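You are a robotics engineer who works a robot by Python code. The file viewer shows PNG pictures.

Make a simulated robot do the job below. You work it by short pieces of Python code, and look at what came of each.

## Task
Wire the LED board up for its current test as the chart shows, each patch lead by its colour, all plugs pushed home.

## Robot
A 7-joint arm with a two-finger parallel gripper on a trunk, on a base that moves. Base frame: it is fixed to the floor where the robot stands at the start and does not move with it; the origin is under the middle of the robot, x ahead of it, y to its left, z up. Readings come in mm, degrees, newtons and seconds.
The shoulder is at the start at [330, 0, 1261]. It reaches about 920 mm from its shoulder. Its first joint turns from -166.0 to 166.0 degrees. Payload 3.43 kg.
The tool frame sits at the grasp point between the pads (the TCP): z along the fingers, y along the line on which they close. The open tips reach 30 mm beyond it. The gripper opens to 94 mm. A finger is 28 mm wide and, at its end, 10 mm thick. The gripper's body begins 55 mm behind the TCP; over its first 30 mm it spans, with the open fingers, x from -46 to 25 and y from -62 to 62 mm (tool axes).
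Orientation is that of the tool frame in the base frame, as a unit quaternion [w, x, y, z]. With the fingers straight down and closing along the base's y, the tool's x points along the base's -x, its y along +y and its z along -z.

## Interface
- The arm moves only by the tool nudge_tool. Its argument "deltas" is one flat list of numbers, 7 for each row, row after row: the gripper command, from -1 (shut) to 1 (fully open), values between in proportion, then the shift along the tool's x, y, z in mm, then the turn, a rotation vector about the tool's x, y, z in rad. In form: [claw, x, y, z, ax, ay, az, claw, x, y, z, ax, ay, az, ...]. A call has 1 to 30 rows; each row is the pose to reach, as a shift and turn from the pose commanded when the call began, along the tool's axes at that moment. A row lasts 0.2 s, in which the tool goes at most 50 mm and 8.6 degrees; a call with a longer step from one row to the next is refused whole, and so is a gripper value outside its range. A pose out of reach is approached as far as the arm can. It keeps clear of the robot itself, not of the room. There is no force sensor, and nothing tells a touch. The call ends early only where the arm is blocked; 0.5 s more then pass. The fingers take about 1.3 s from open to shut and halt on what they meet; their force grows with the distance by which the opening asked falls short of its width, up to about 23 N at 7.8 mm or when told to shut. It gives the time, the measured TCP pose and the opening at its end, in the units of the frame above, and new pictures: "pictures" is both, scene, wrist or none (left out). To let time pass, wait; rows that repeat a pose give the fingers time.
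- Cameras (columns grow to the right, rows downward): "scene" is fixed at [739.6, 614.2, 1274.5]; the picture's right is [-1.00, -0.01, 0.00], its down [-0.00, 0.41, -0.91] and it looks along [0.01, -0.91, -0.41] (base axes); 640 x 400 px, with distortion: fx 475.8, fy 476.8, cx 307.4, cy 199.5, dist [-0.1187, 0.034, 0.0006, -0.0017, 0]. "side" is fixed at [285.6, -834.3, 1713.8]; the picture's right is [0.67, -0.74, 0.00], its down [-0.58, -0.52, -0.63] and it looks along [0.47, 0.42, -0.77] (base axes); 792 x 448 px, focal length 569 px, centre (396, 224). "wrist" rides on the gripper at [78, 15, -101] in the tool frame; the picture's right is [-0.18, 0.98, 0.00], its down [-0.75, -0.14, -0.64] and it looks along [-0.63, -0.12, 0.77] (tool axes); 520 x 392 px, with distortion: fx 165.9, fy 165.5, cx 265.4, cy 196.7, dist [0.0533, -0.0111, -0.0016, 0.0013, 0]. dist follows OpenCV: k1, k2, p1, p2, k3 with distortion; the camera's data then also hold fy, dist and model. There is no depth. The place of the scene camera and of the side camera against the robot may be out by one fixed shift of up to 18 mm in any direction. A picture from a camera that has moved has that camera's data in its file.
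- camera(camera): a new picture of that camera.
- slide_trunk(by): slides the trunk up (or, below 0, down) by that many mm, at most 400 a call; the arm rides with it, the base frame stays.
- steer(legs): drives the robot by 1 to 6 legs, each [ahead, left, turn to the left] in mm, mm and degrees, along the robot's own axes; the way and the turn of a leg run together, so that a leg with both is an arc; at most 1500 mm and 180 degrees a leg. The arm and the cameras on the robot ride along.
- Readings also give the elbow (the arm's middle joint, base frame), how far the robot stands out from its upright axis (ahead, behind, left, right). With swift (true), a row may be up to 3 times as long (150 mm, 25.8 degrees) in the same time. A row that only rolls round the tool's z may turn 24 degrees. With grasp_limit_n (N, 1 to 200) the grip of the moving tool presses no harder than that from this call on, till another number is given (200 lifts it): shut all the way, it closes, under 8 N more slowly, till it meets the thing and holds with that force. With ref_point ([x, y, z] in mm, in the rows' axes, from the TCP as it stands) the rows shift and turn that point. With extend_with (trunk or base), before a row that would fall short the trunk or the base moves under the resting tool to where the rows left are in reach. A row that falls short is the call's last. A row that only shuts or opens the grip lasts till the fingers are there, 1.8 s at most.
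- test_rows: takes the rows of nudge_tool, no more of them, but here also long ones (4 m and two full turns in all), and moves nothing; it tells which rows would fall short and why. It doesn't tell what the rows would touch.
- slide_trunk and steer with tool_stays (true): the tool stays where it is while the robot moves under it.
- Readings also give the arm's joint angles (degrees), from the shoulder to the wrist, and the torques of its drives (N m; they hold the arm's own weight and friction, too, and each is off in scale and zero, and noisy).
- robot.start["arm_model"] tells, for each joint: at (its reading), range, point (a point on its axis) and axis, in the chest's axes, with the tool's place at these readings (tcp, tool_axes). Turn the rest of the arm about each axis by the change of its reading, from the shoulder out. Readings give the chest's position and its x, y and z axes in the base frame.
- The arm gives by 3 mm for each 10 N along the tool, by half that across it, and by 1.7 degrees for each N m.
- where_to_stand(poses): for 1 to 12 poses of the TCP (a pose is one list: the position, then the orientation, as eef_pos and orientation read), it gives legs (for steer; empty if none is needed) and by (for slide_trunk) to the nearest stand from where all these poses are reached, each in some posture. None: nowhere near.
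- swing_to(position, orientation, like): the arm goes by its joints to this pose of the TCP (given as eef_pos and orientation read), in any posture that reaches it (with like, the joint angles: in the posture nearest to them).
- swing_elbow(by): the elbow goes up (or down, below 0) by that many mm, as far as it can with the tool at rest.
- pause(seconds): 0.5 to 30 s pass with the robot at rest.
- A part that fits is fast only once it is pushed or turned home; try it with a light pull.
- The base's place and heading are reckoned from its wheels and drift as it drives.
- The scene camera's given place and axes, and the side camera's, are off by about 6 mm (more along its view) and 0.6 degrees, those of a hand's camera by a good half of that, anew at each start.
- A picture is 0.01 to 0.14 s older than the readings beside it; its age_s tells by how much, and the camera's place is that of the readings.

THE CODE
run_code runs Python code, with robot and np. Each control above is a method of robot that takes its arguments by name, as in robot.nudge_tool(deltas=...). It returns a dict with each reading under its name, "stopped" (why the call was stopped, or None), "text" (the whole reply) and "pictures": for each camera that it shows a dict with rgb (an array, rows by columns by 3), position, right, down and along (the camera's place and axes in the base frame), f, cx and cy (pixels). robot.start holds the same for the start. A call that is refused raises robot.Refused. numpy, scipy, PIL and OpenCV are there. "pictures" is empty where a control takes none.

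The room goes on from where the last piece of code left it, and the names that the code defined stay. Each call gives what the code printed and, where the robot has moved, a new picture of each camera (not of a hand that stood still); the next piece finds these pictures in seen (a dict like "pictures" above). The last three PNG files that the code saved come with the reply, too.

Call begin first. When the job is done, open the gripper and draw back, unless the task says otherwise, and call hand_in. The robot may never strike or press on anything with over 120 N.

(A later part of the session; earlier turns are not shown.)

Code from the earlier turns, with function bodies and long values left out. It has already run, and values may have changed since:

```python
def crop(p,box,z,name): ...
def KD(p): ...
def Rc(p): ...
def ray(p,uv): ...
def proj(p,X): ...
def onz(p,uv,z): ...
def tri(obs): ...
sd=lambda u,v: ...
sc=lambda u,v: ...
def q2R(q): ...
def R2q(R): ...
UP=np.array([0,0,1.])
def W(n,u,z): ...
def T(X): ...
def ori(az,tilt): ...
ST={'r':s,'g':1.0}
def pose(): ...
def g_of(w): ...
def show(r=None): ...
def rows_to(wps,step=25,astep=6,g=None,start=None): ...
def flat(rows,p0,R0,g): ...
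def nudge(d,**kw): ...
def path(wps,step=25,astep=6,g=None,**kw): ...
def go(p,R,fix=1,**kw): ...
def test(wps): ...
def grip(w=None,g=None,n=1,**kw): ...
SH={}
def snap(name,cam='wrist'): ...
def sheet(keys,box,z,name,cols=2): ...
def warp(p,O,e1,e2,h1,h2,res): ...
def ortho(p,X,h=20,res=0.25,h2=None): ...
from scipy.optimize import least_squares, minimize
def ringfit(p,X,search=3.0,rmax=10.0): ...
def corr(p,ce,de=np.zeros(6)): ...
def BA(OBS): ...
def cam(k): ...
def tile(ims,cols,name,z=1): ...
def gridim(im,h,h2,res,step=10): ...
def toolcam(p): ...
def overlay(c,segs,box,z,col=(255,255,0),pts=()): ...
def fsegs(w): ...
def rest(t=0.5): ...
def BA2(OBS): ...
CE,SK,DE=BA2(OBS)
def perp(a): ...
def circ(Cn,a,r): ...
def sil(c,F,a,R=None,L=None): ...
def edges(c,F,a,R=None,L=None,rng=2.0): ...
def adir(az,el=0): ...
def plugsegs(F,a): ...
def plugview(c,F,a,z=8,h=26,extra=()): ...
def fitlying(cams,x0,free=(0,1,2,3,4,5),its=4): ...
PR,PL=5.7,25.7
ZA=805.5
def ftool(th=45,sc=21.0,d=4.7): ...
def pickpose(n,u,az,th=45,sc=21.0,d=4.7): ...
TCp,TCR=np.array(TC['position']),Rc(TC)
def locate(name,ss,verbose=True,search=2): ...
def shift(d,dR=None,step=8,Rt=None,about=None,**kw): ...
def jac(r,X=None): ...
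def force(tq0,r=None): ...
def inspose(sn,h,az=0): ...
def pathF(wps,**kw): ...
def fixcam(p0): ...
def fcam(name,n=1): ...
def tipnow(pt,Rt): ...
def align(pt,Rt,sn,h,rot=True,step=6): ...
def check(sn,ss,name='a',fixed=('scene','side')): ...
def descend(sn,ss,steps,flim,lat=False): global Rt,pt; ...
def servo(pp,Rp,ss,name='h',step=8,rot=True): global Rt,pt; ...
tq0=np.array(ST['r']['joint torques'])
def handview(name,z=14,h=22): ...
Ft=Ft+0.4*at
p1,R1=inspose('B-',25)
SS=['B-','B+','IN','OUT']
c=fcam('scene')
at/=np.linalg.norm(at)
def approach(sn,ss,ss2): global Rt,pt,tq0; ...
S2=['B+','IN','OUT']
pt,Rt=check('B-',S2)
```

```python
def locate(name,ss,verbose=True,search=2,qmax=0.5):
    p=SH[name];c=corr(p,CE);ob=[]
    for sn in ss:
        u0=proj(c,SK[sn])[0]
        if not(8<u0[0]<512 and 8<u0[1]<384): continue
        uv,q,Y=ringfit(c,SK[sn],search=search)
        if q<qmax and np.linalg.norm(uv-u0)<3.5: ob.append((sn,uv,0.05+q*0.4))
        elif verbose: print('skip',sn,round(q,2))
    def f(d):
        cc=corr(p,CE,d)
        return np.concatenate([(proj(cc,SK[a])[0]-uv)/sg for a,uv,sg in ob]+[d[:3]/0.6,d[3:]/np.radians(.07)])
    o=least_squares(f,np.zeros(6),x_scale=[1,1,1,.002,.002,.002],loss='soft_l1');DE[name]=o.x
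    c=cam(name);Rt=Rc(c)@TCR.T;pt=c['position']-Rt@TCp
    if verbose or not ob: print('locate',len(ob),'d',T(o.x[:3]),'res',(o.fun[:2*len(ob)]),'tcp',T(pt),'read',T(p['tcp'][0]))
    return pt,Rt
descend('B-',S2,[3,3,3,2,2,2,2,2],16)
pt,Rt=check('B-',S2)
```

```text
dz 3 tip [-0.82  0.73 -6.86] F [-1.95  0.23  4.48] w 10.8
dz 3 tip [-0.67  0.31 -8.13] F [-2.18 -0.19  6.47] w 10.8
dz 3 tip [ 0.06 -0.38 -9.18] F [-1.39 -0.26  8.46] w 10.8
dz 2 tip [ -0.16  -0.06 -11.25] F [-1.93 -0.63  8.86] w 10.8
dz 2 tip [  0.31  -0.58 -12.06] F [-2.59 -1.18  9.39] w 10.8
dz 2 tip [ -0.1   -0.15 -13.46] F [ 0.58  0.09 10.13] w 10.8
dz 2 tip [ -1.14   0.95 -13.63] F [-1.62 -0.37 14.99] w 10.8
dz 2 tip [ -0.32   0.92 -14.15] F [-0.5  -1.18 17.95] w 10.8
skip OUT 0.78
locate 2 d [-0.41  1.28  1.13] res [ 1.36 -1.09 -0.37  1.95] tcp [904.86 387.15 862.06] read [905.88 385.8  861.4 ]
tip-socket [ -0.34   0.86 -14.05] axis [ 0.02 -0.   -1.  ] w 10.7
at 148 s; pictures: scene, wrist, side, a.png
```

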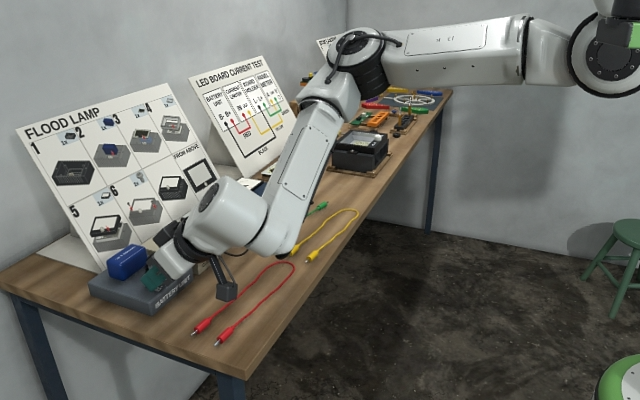

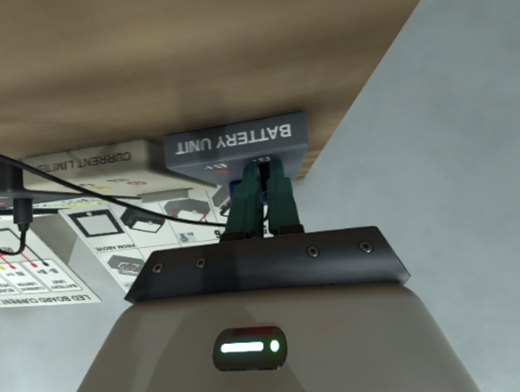

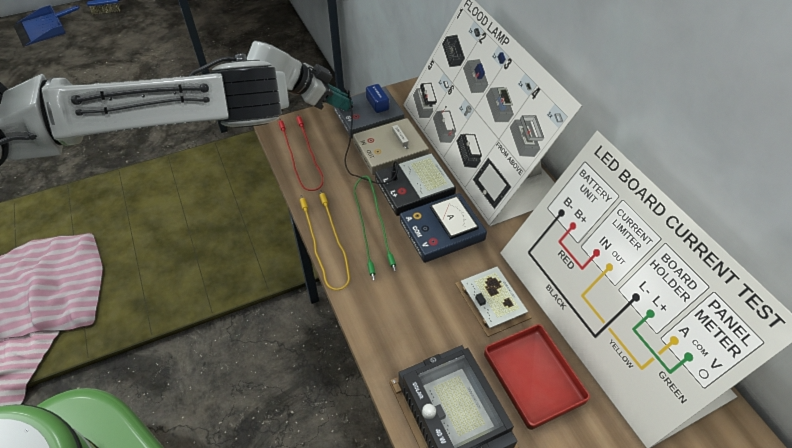

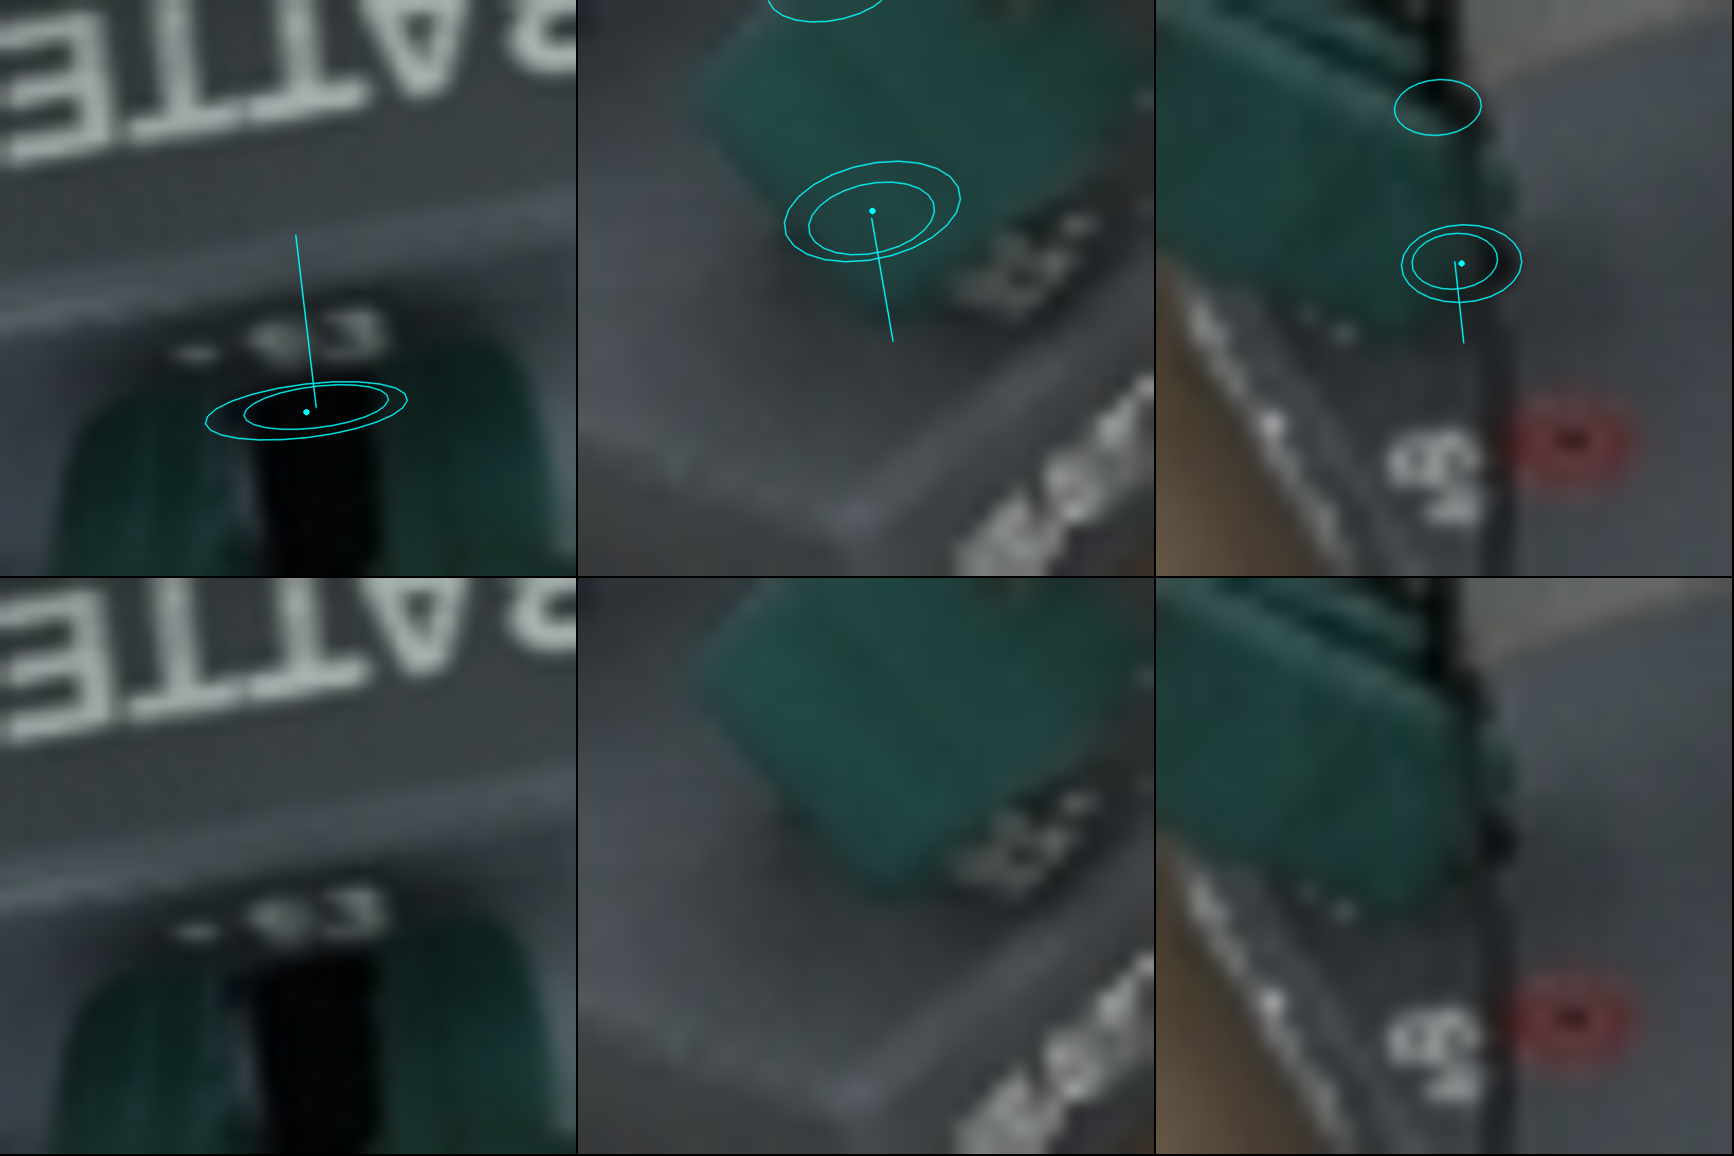

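```python
def finish(sn,ss,ss_after,w=22):
    global pt,Rt
    for i in range(8):
        F=force(tq0)
        if F[2]<-2: break
        descend(sn,ss,[-min(4,max(1.2,(F[2]+2.5)*0.45))],40)
    shift(-1.5*UP,Rt=Rt)
    grip(w);shift(-Rt[:,2]*40,Rt=Rt,step=8);rest();snap('a');pt,Rt=locate('a',ss_after)
    c=cam('a');uv=proj(c,SK[sn]+10*UP)[0];box=(int(uv[0])-28,int(uv[1])-28,int(uv[0])+28,int(uv[1])+28)
    tile([overlay(c,plugsegs(SK[sn],-UP)[1:],box,12,col=(0,255,255)),overlay(c,[],box,12)],2,'a.png')
finish('B-',S2,S2)
crop(fcam('scene'),(100,170,340,350),5,'b.png')
```

```text
dz -4 tip [ -0.25   0.73 -13.69] F [ 1.78 -1.25 10.4 ] w 10.7
dz -4 tip [ -0.53   0.42 -14.03] F [ 1.58 -0.98  4.  ] w 10.7
dz -2.9247386234767485 tip [  1.15  -0.82 -13.86] F [ 2.88 -0.43 -1.86] w 10.7
dz -1.2 tip [ -0.43   0.49 -13.41] F [ 2.42  0.12 -3.14] w 10.7
skip OUT 0.64
locate 2 d [ 0.41  0.93 -0.08] res [ 0.18 -1.16  0.22  0.74] tcp [878.57 385.75 892.09] read [877.94 386.68 892.1 ]
at 155 s; pictures: scene, wrist, side, a.png, b.png
```

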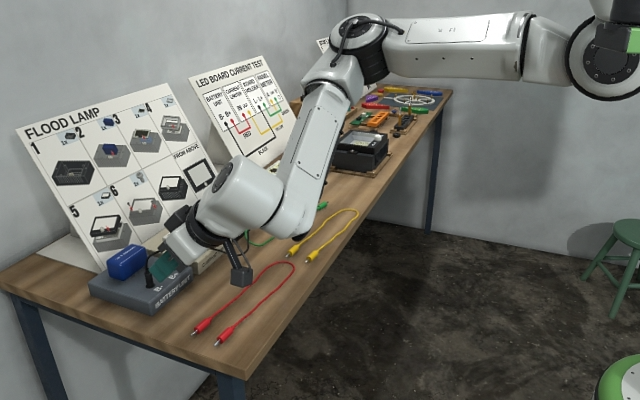

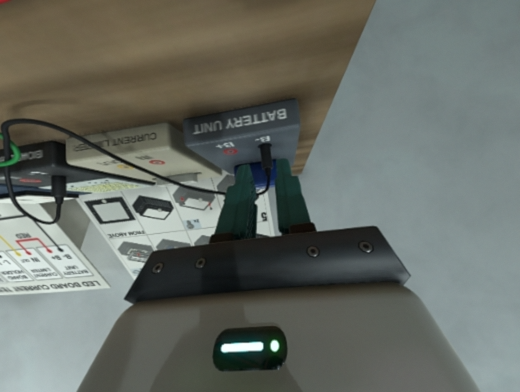

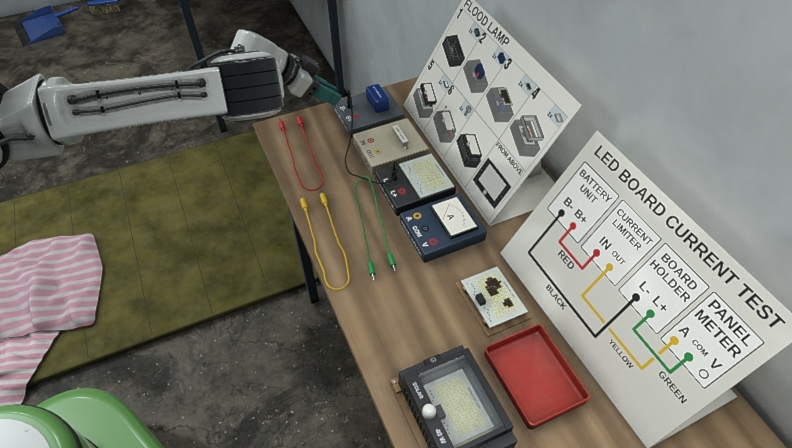

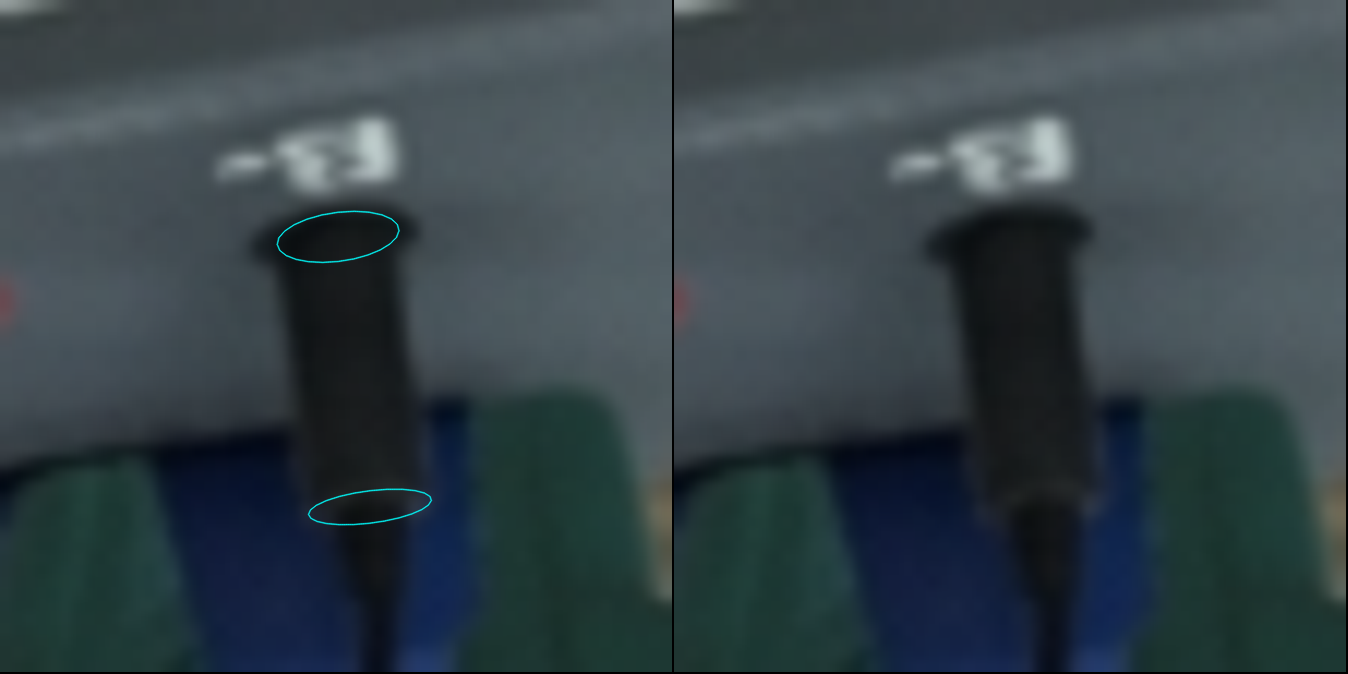

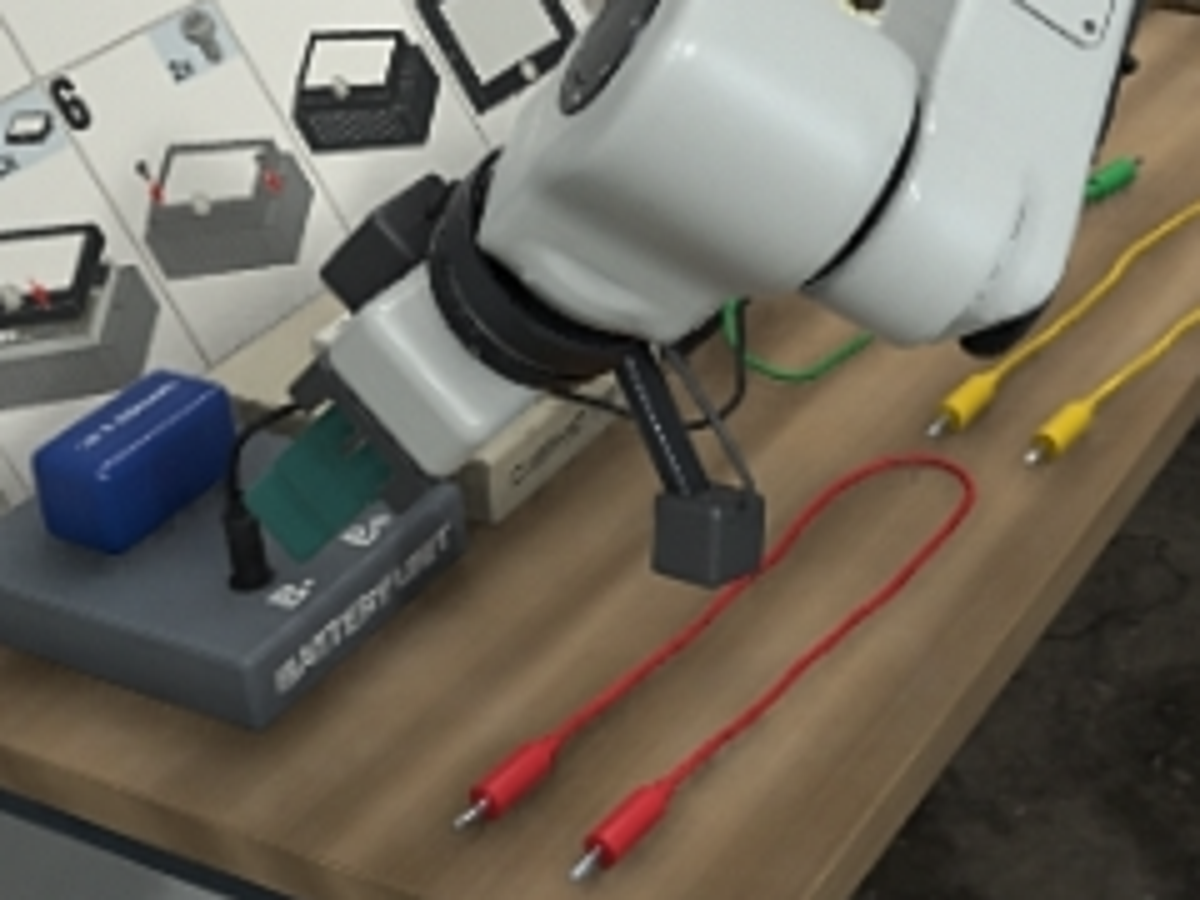

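```python
p0,R0=pose()
path([(W(820,390,950),R0),(W(850,300,1000),ori(0,0))]);rest();snap('v1')
go(W(850,60,980),ori(0,-10),fix=0);rest();show();snap('v2')
go(W(830,-20,930),ori(0,-10),fix=0);rest();show();snap('v3')
sheet(['v1','v2'],(0,0,520,260),2.6,'a.png',cols=1)
crop(fcam('scene'),(100,160,380,350),4.5,'b.png')
```

```text
t 161.2 tcp(n,u,z) [847.49  60.46 978.3 ] zt [-0.17  0.01 -0.98] w 21.7 q [68.4, 99.3, -102.4, 93.3, 106.3, -83.9, 45.1] elb [498.2, -326.8, 1253.8] stopped None
t 163.0 tcp(n,u,z) [830.9 -21.8 931. ] zt [-0.17  0.   -0.99] w 21.7 q [75.8, 95.5, -106.4, 92.9, 101.1, -81.2, 37.6] elb [456.8, -351.3, 1232.9] stopped None
at 163 s; pictures: scene, wrist, side, a.png, b.png
```

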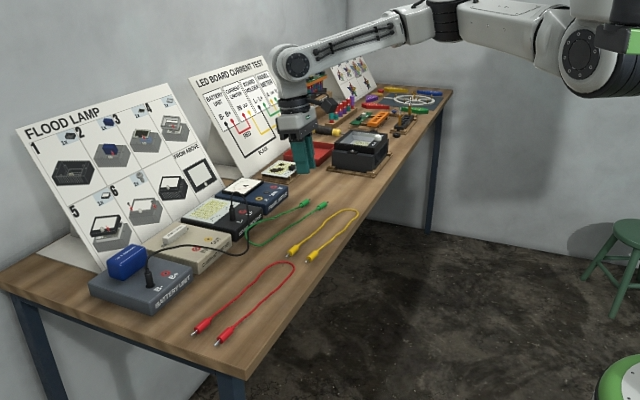

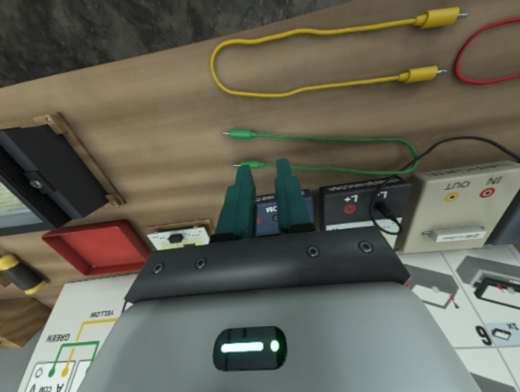

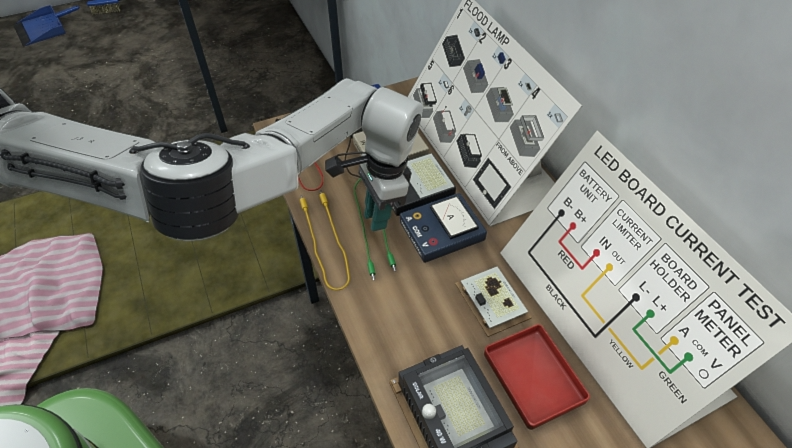

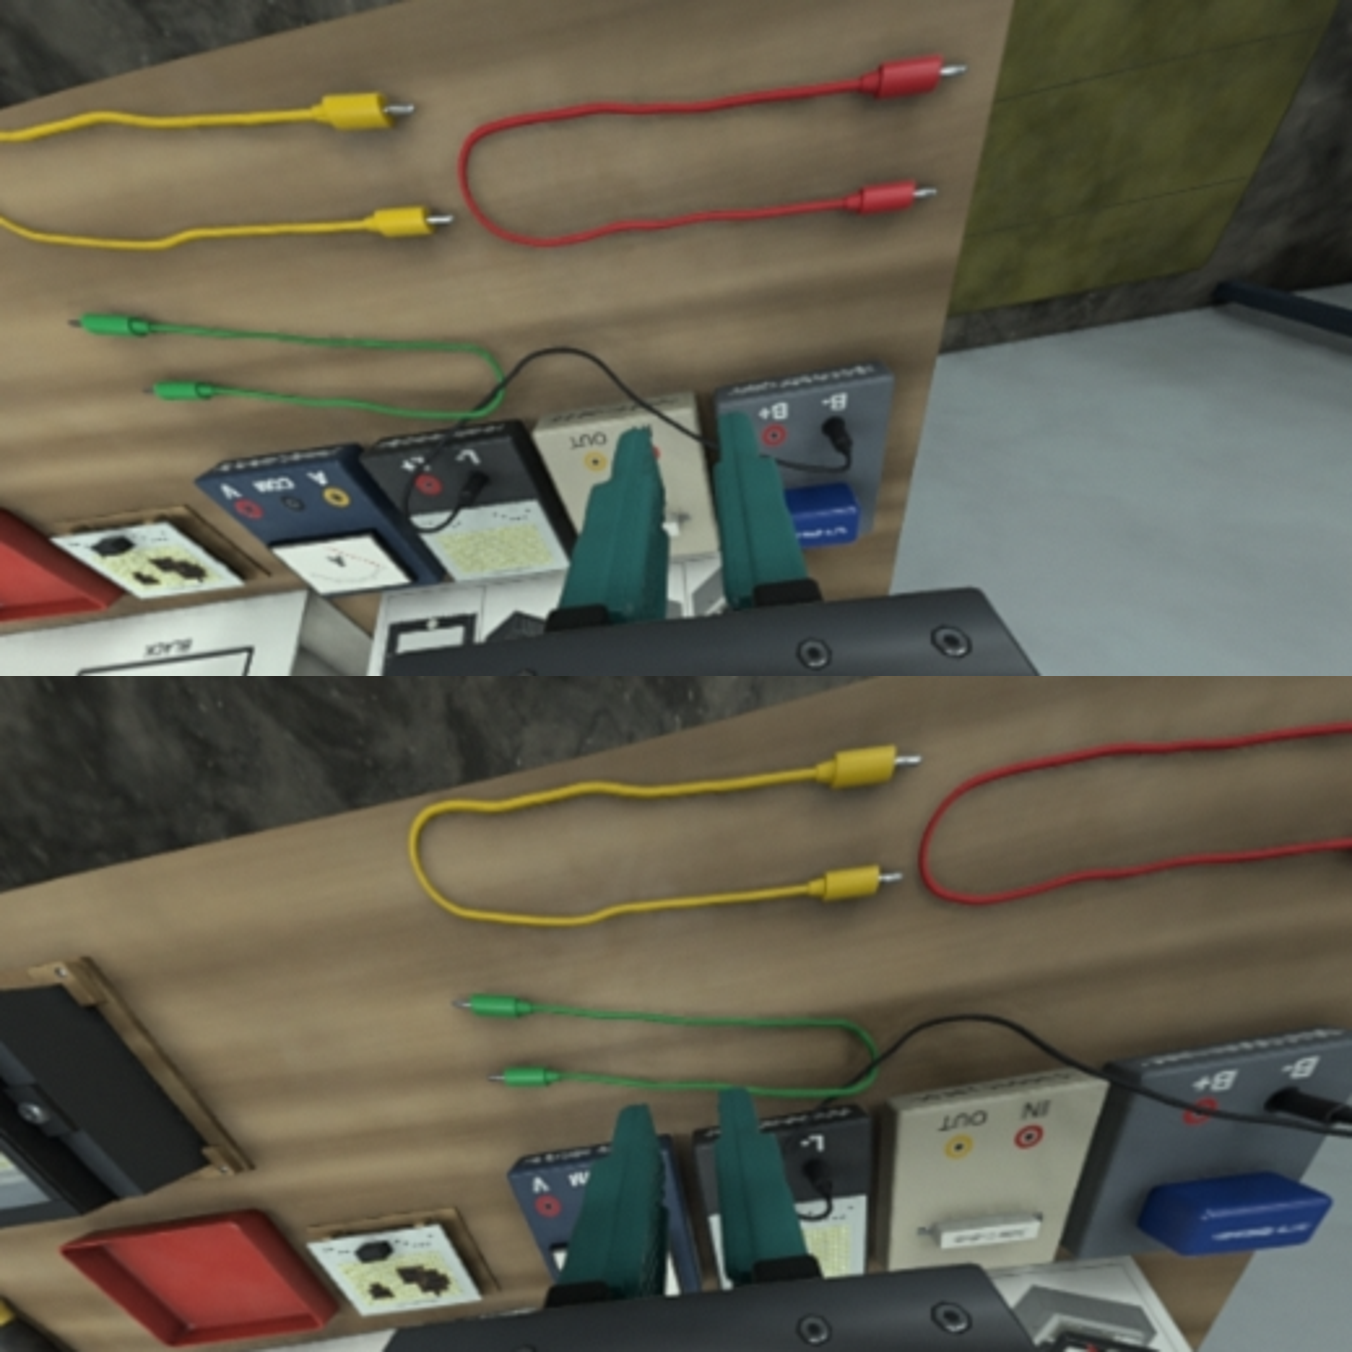

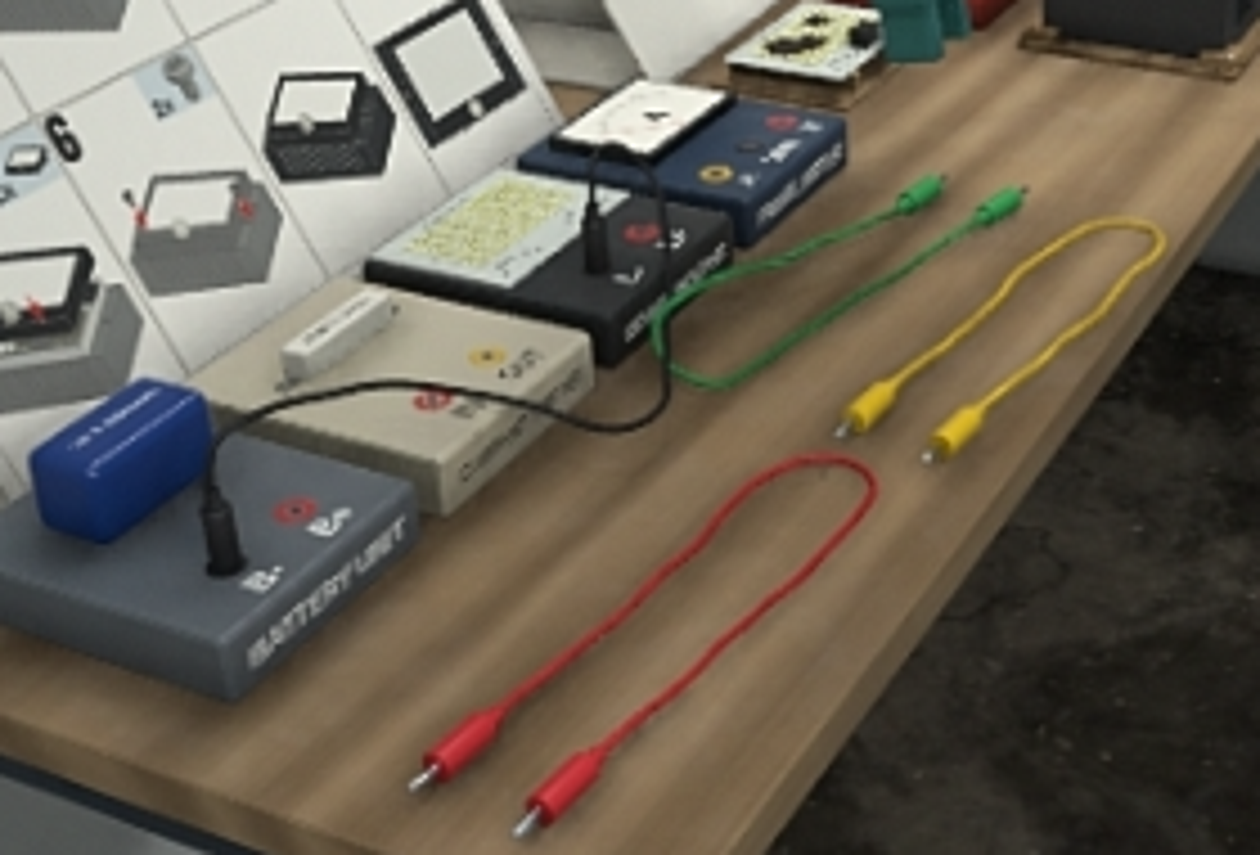

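```python
for k,ss in (('v1',['B+','OUT','L+','A','COM','V']),('v2',['IN','OUT','V']),('v3',['IN','OUT','L+','COM'])): locate(k,ss)
for nm,uv in (('g1',(472/2.6,(1005-676)/2.6)),('g2',(503/2.6,(1078-676)/2.6))): print(nm,T(onz(cam('v2'),uv,ZA)))
test([(W(830,-10,950),ori(40,-20)),(W(840,0,900),ori(80,-45)),(W(842,-20,832),ori(80,-45)),(W(805,-25,832),ori(80,-45))])
```

```text
locate 6 d [0.04 0.23 0.45] res [ 0.09  0.91  0.3  -1.87 -0.92  0.39 -0.02  0.23 -0.53 -0.03  0.57  0.12] tcp [851.35 300.23 998.96] read [850.92 300.56 998.5 ]
locate 3 d [0.08 0.19 0.5 ] res [ 0.45  0.1  -0.32  0.22 -0.04 -0.32] tcp [848.44  60.61 977.67] read [847.49  60.46 978.3 ]
locate 4 d [ 0.6   0.5  -0.13] res [ 0.21  0.5  -0.21 -0.1  -0.08 -0.29  4.73  0.01] tcp [831.69 -21.7  930.67] read [830.9 -21.8 931. ]
g1 [799.18 -66.56 805.5 ]
g2 [843.95 -66.15 805.5 ]
every row is in reach
at 163 s; pictures: scene, wrist, side
```

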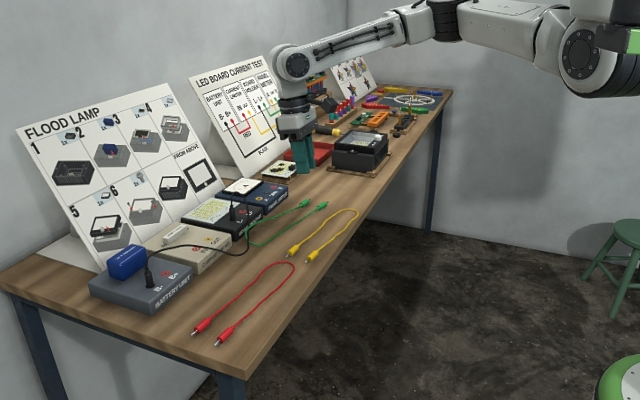

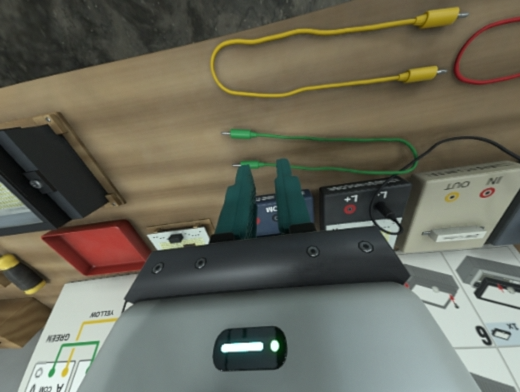

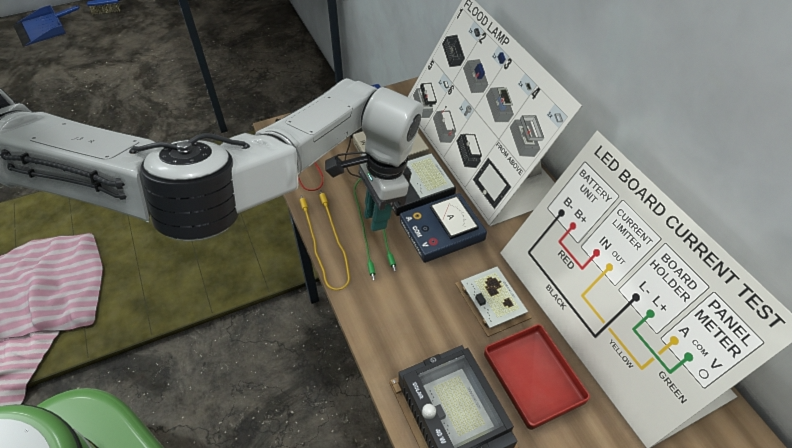

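```python
path([(W(830,0,970),ori(40,-20))]);show()
path([(W(835,10,950),ori(80,-45))]);rest();show()
```

```text
t 165.1 tcp(n,u,z) [829.99   0.69 970.7 ] zt [-0.26 -0.23 -0.94] w 21.7 q [68.5, 98.5, -106.6, 92.4, 99.8, -93.5, 4.6] elb [497.5, -328.5, 1254.1] stopped None
t 167.6 tcp(n,u,z) [835.19  12.09 950.4 ] zt [-0.12 -0.69 -0.71] w 21.7 q [56.9, 99.5, -121.4, 97.6, 82.1, -100.7, -17.6] elb [559.7, -295.1, 1253.2] stopped None
at 168 s; pictures: scene, wrist, side
```

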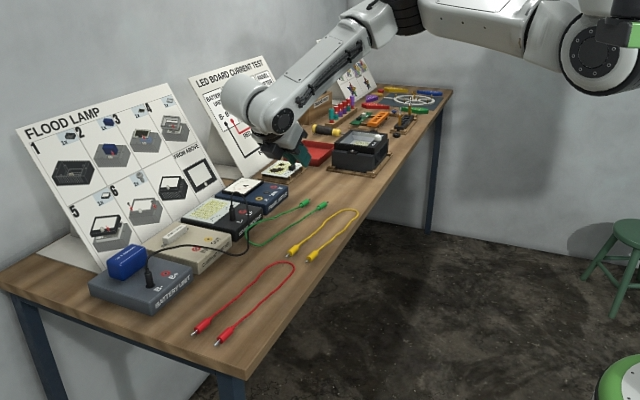

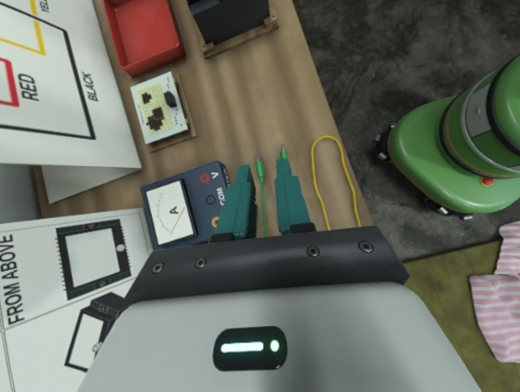

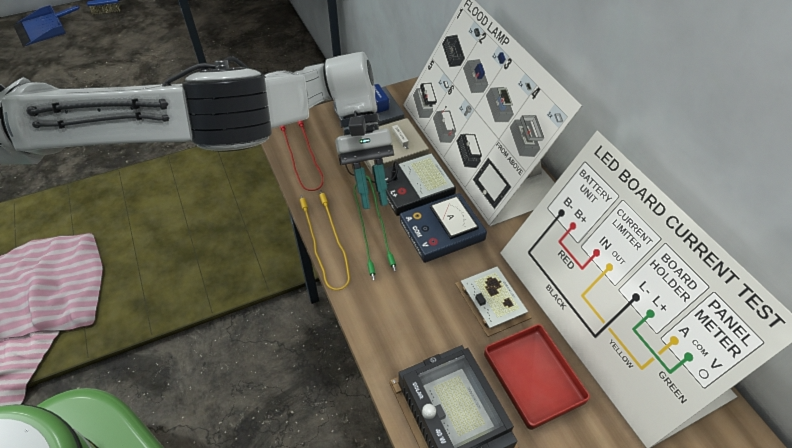

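```python
go(W(845,5,885),ori(80,-45),fix=0,step=15);rest();show();snap('h')
pt,Rt=locate('h',['V','COM','A'])
xg2,e=fitlying([cam('h'),cam('v2')],[844,-64,ZA,-100,PR,PL],free=(0,1,3));print(xg2,e)
xg2b,e=fitlying([cam('h')],xg2,free=(0,1,3));print(xg2b,e)
xg1,e=fitlying([cam('v2'),cam('v3')],[799,-64,ZA,-100,PR,PL],free=(0,1,3));print(xg1,e)
tile([plugview(cam('h'),W(*xg2[:3]),adir(xg2[3]),12,28),plugview(cam('v2'),W(*xg2[:3]),adir(xg2[3]),12,28,extra=plugsegs(W(*xg1[:3]),adir(xg1[3])))],2,'a.png')
```

```text
t 169.6 tcp(n,u,z) [845.71   3.13 885.2 ] zt [-0.12 -0.69 -0.71] w 21.7 q [54.6, 91.8, -125.8, 89.7, 76.6, -96.5, -18.4] elb [570.5, -286.6, 1207.5] stopped None
locate 3 d [ 0.81  0.6  -0.41] res [ 0.24 -0.01  0.31  0.36 -0.59 -0.22] tcp [846.61   3.68 884.64] read [845.71   3.13 885.2 ]
[843.64 -63.03 805.5  -98.06   5.7   25.7 ] 0.10690708355457092
[843.59 -63.1  805.5  -97.92   5.7   25.7 ] 0.09925631931470982
[ 798.96  -64.89  805.5  -101.51    5.7    25.7 ] 0.19923310008874112
at 170 s; pictures: scene, wrist, side, a.png
```

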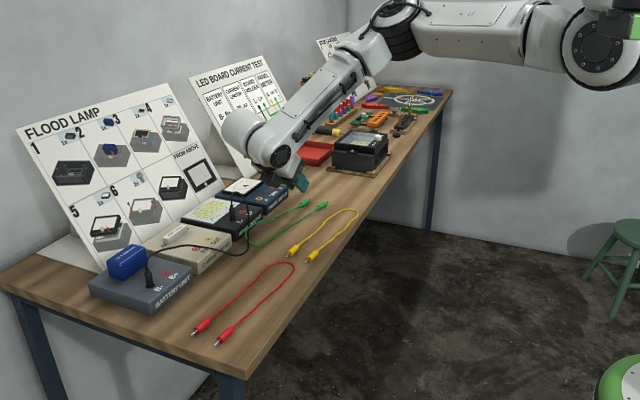

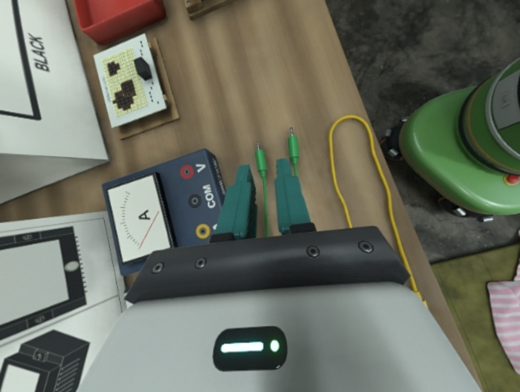

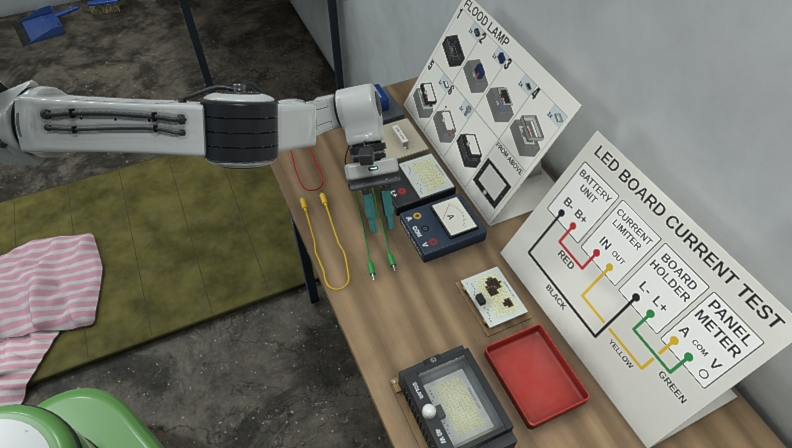

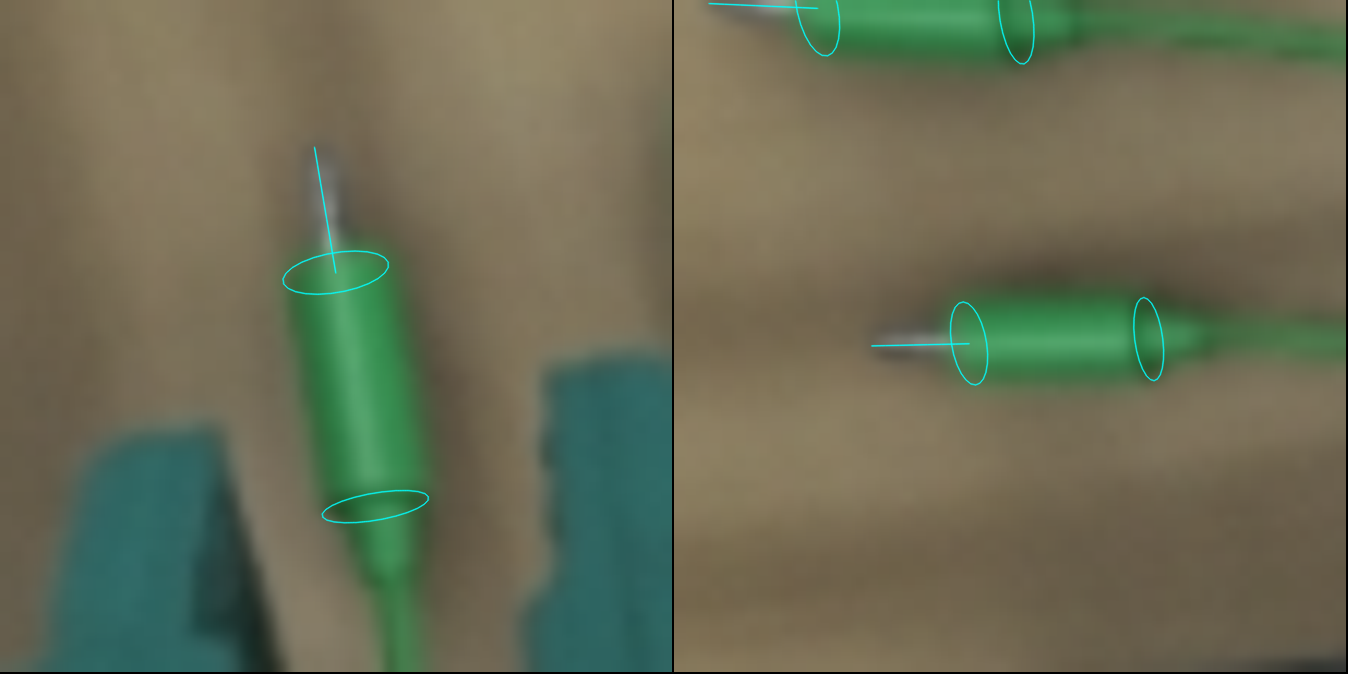

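```python
def pick(x,ss,w=20,off=0.0):
    global pt,Rt,Ft,at,tq0
    pp,Rp=pickpose(x[0],x[1],x[3],d=5.1,sc=21.3);pp=pp+Rp[:,1]*(off-0.5)
    if abs(ST['r']['width']-w)>3: grip(w)
    servo(pp+22*UP,Rp,ss,step=12);servo(pp+9*UP,Rp,ss,step=6)
    tq0=np.array(ST['r']['joint torques'])
    for h in (3,0):
        servo(pp+h*UP,Rp,ss,step=3,rot=False);F=force(tq0);print('F',F)
        if F[2]>4: print('resistance');return False
    SH['pre']=SH['h'];DE['pre']=DE['h']
    grip(g=-1);rest();snap('g');pt,Rt=locate('g',ss,False)
    Ft=Rt.T@(W(*x[:3])-pt);at=Rt.T@adir(x[3]);print('in hand',Ft,at,'w',ST['r']['width'],T(pt))
    Ft[1]=0.6;at[1]=0;at/=np.linalg.norm(at)
    shift(15*UP,Rt=Rt,step=5);rest();snap('g2');pt,Rt=locate('g2',ss,False);print('w',ST['r']['width'])
    tile(handview('pre')+handview('g2'),2,'a.png');return True
pick(xg2,['V','COM','A'])
c=fcam('side');uv=proj(c,pt+Rt@Ft)[0].astype(int);tile([plugview(c,pt+Rt@Ft,Rt@at,20,18),overlay(c,[],(uv[0]-45,uv[1]-60,uv[0]+45,uv[1]+30),8)],2,'b.png')
```

```text
err [-0.58 -0.78 -0.74] rot [0.38 0.01 0.24] w 21.7
err [ 0.98 -0.15  1.57] rot [-0.02 -0.23 -0.3 ] w 21.7
err [ 0.54 -0.05 -0.9 ] rot [ 0.06 -0.25 -0.3 ] w 21.7
F [ 0.04 -0.51 -1.02]
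err [-0.    0.08 -0.35] rot [-0.08 -0.38 -0.35] w 21.7
F [-0.15 -0.09 -0.44]
in hand [ 4.74  0.73 41.35] [0.71 0.01 0.71] w 10.4 [848.92 -30.88 831.4 ]
w 10.4
at 179 s; pictures: scene, wrist, side, a.png, b.png
```

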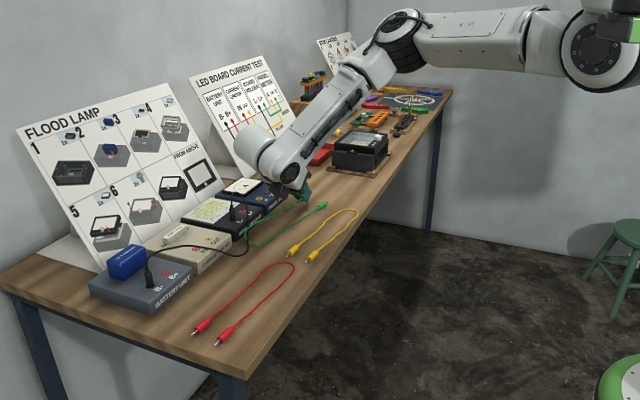

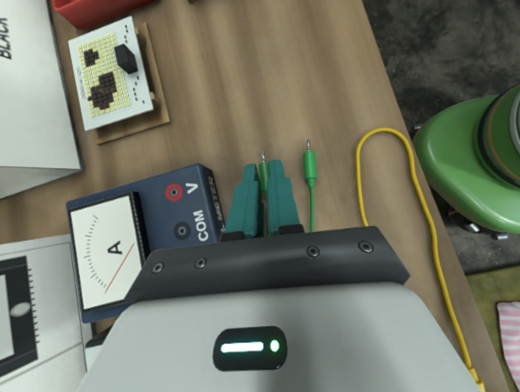

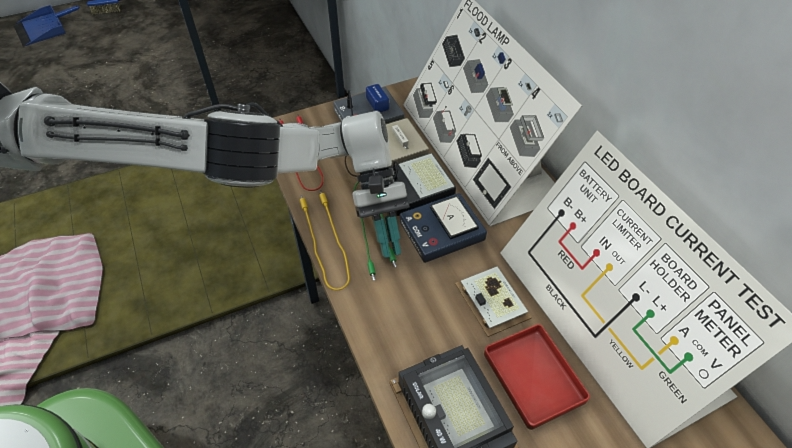

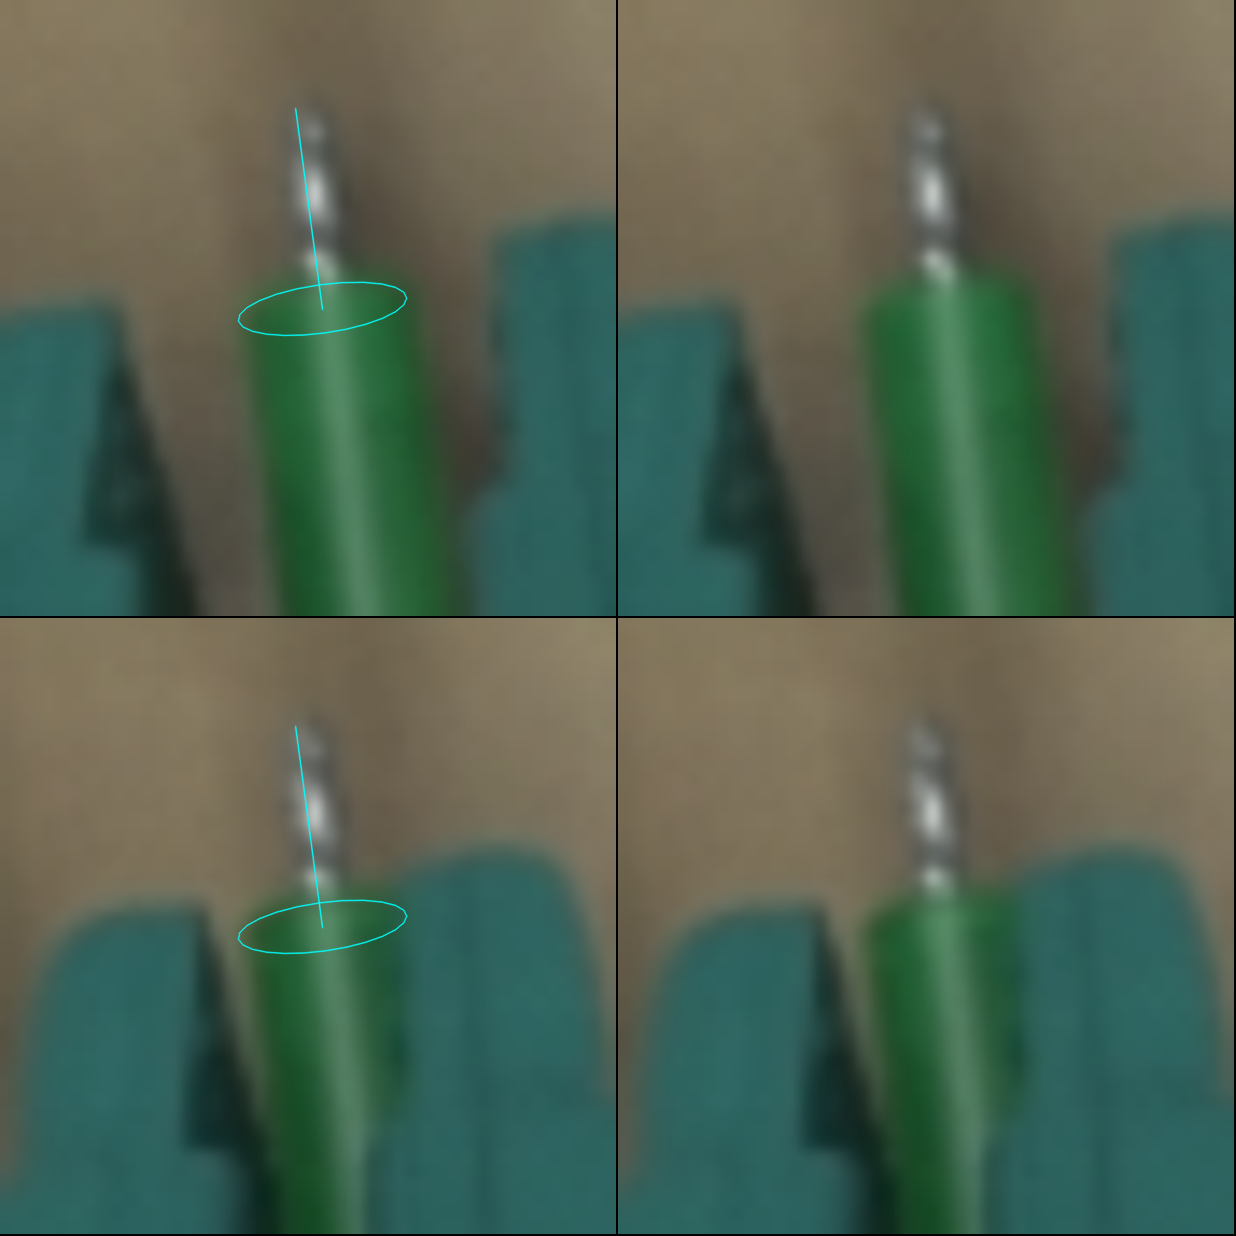

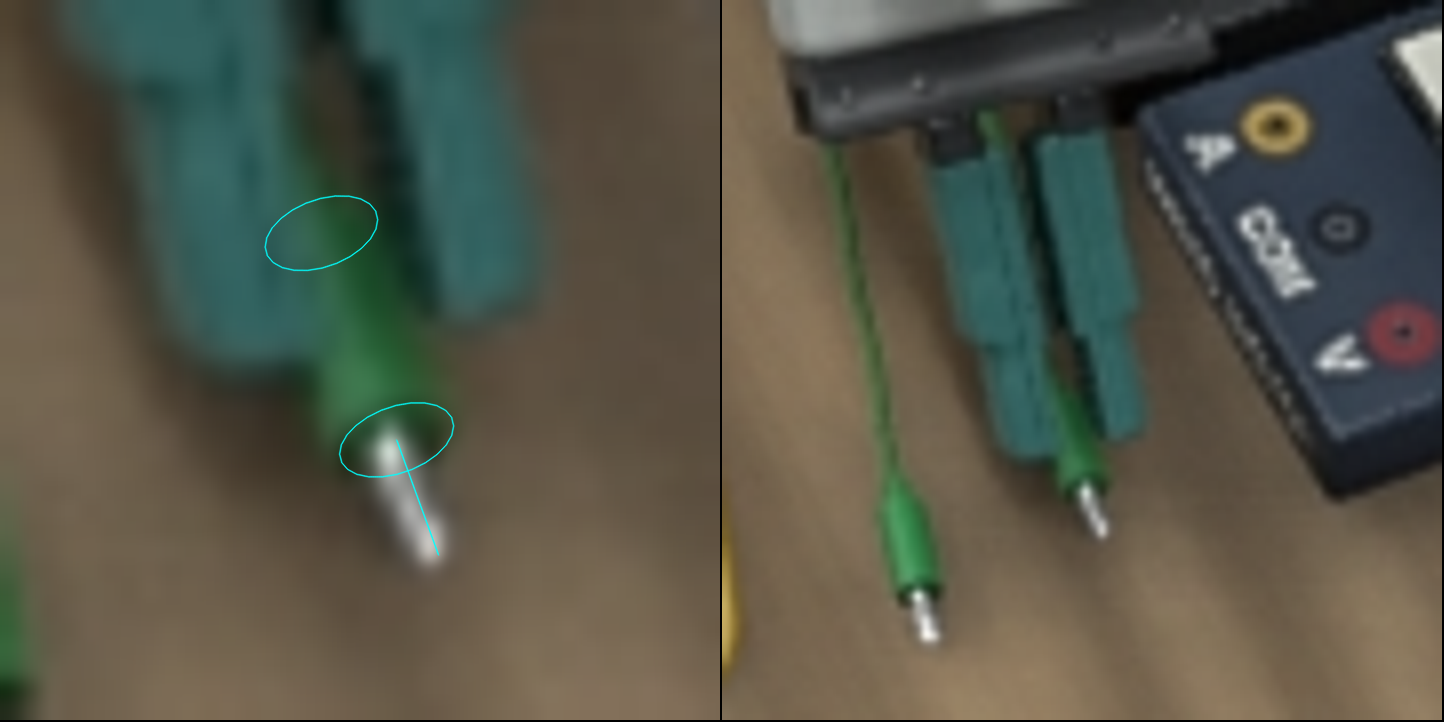

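```python
Ft=Ft+0.4*at;Ft[1]=0.9;at[1]=0.015
p1,R1=inspose('L+',25)
pathF([(W(850,-50,870),pose()[1]),(W(900,10,885),R1),(W(928,40,872),R1)]);rest();show();snap('a')
pt,Rt=locate('a',['L+','A','COM','V'])
tile(handview('a'),2,'a.png')
crop(fcam('side'),(320,130,470,300),6,'b.png')
crop(fcam('scene'),(190,150,350,280),6.5,'c.png')
```

```text
t 186.9 tcp(n,u,z) [902.58  41.69 903.6 ] zt [ 0.71  0.   -0.7 ] w 10.3 q [88.4, 62.5, -102.7, 109.2, 22.5, -59.8, 58.9] elb [374.1, -322.6, 1040.2] stopped None
locate 4 d [ 0.14  0.03 -0.13] res [-0.46 -0.79  0.83  0.67 -0.49  0.47 -0.08 -1.58] tcp [902.89  40.18 904.7 ] read [902.58  41.69 903.6 ]
at 189 s; pictures: scene, wrist, side, a.png, b.png, c.png
```

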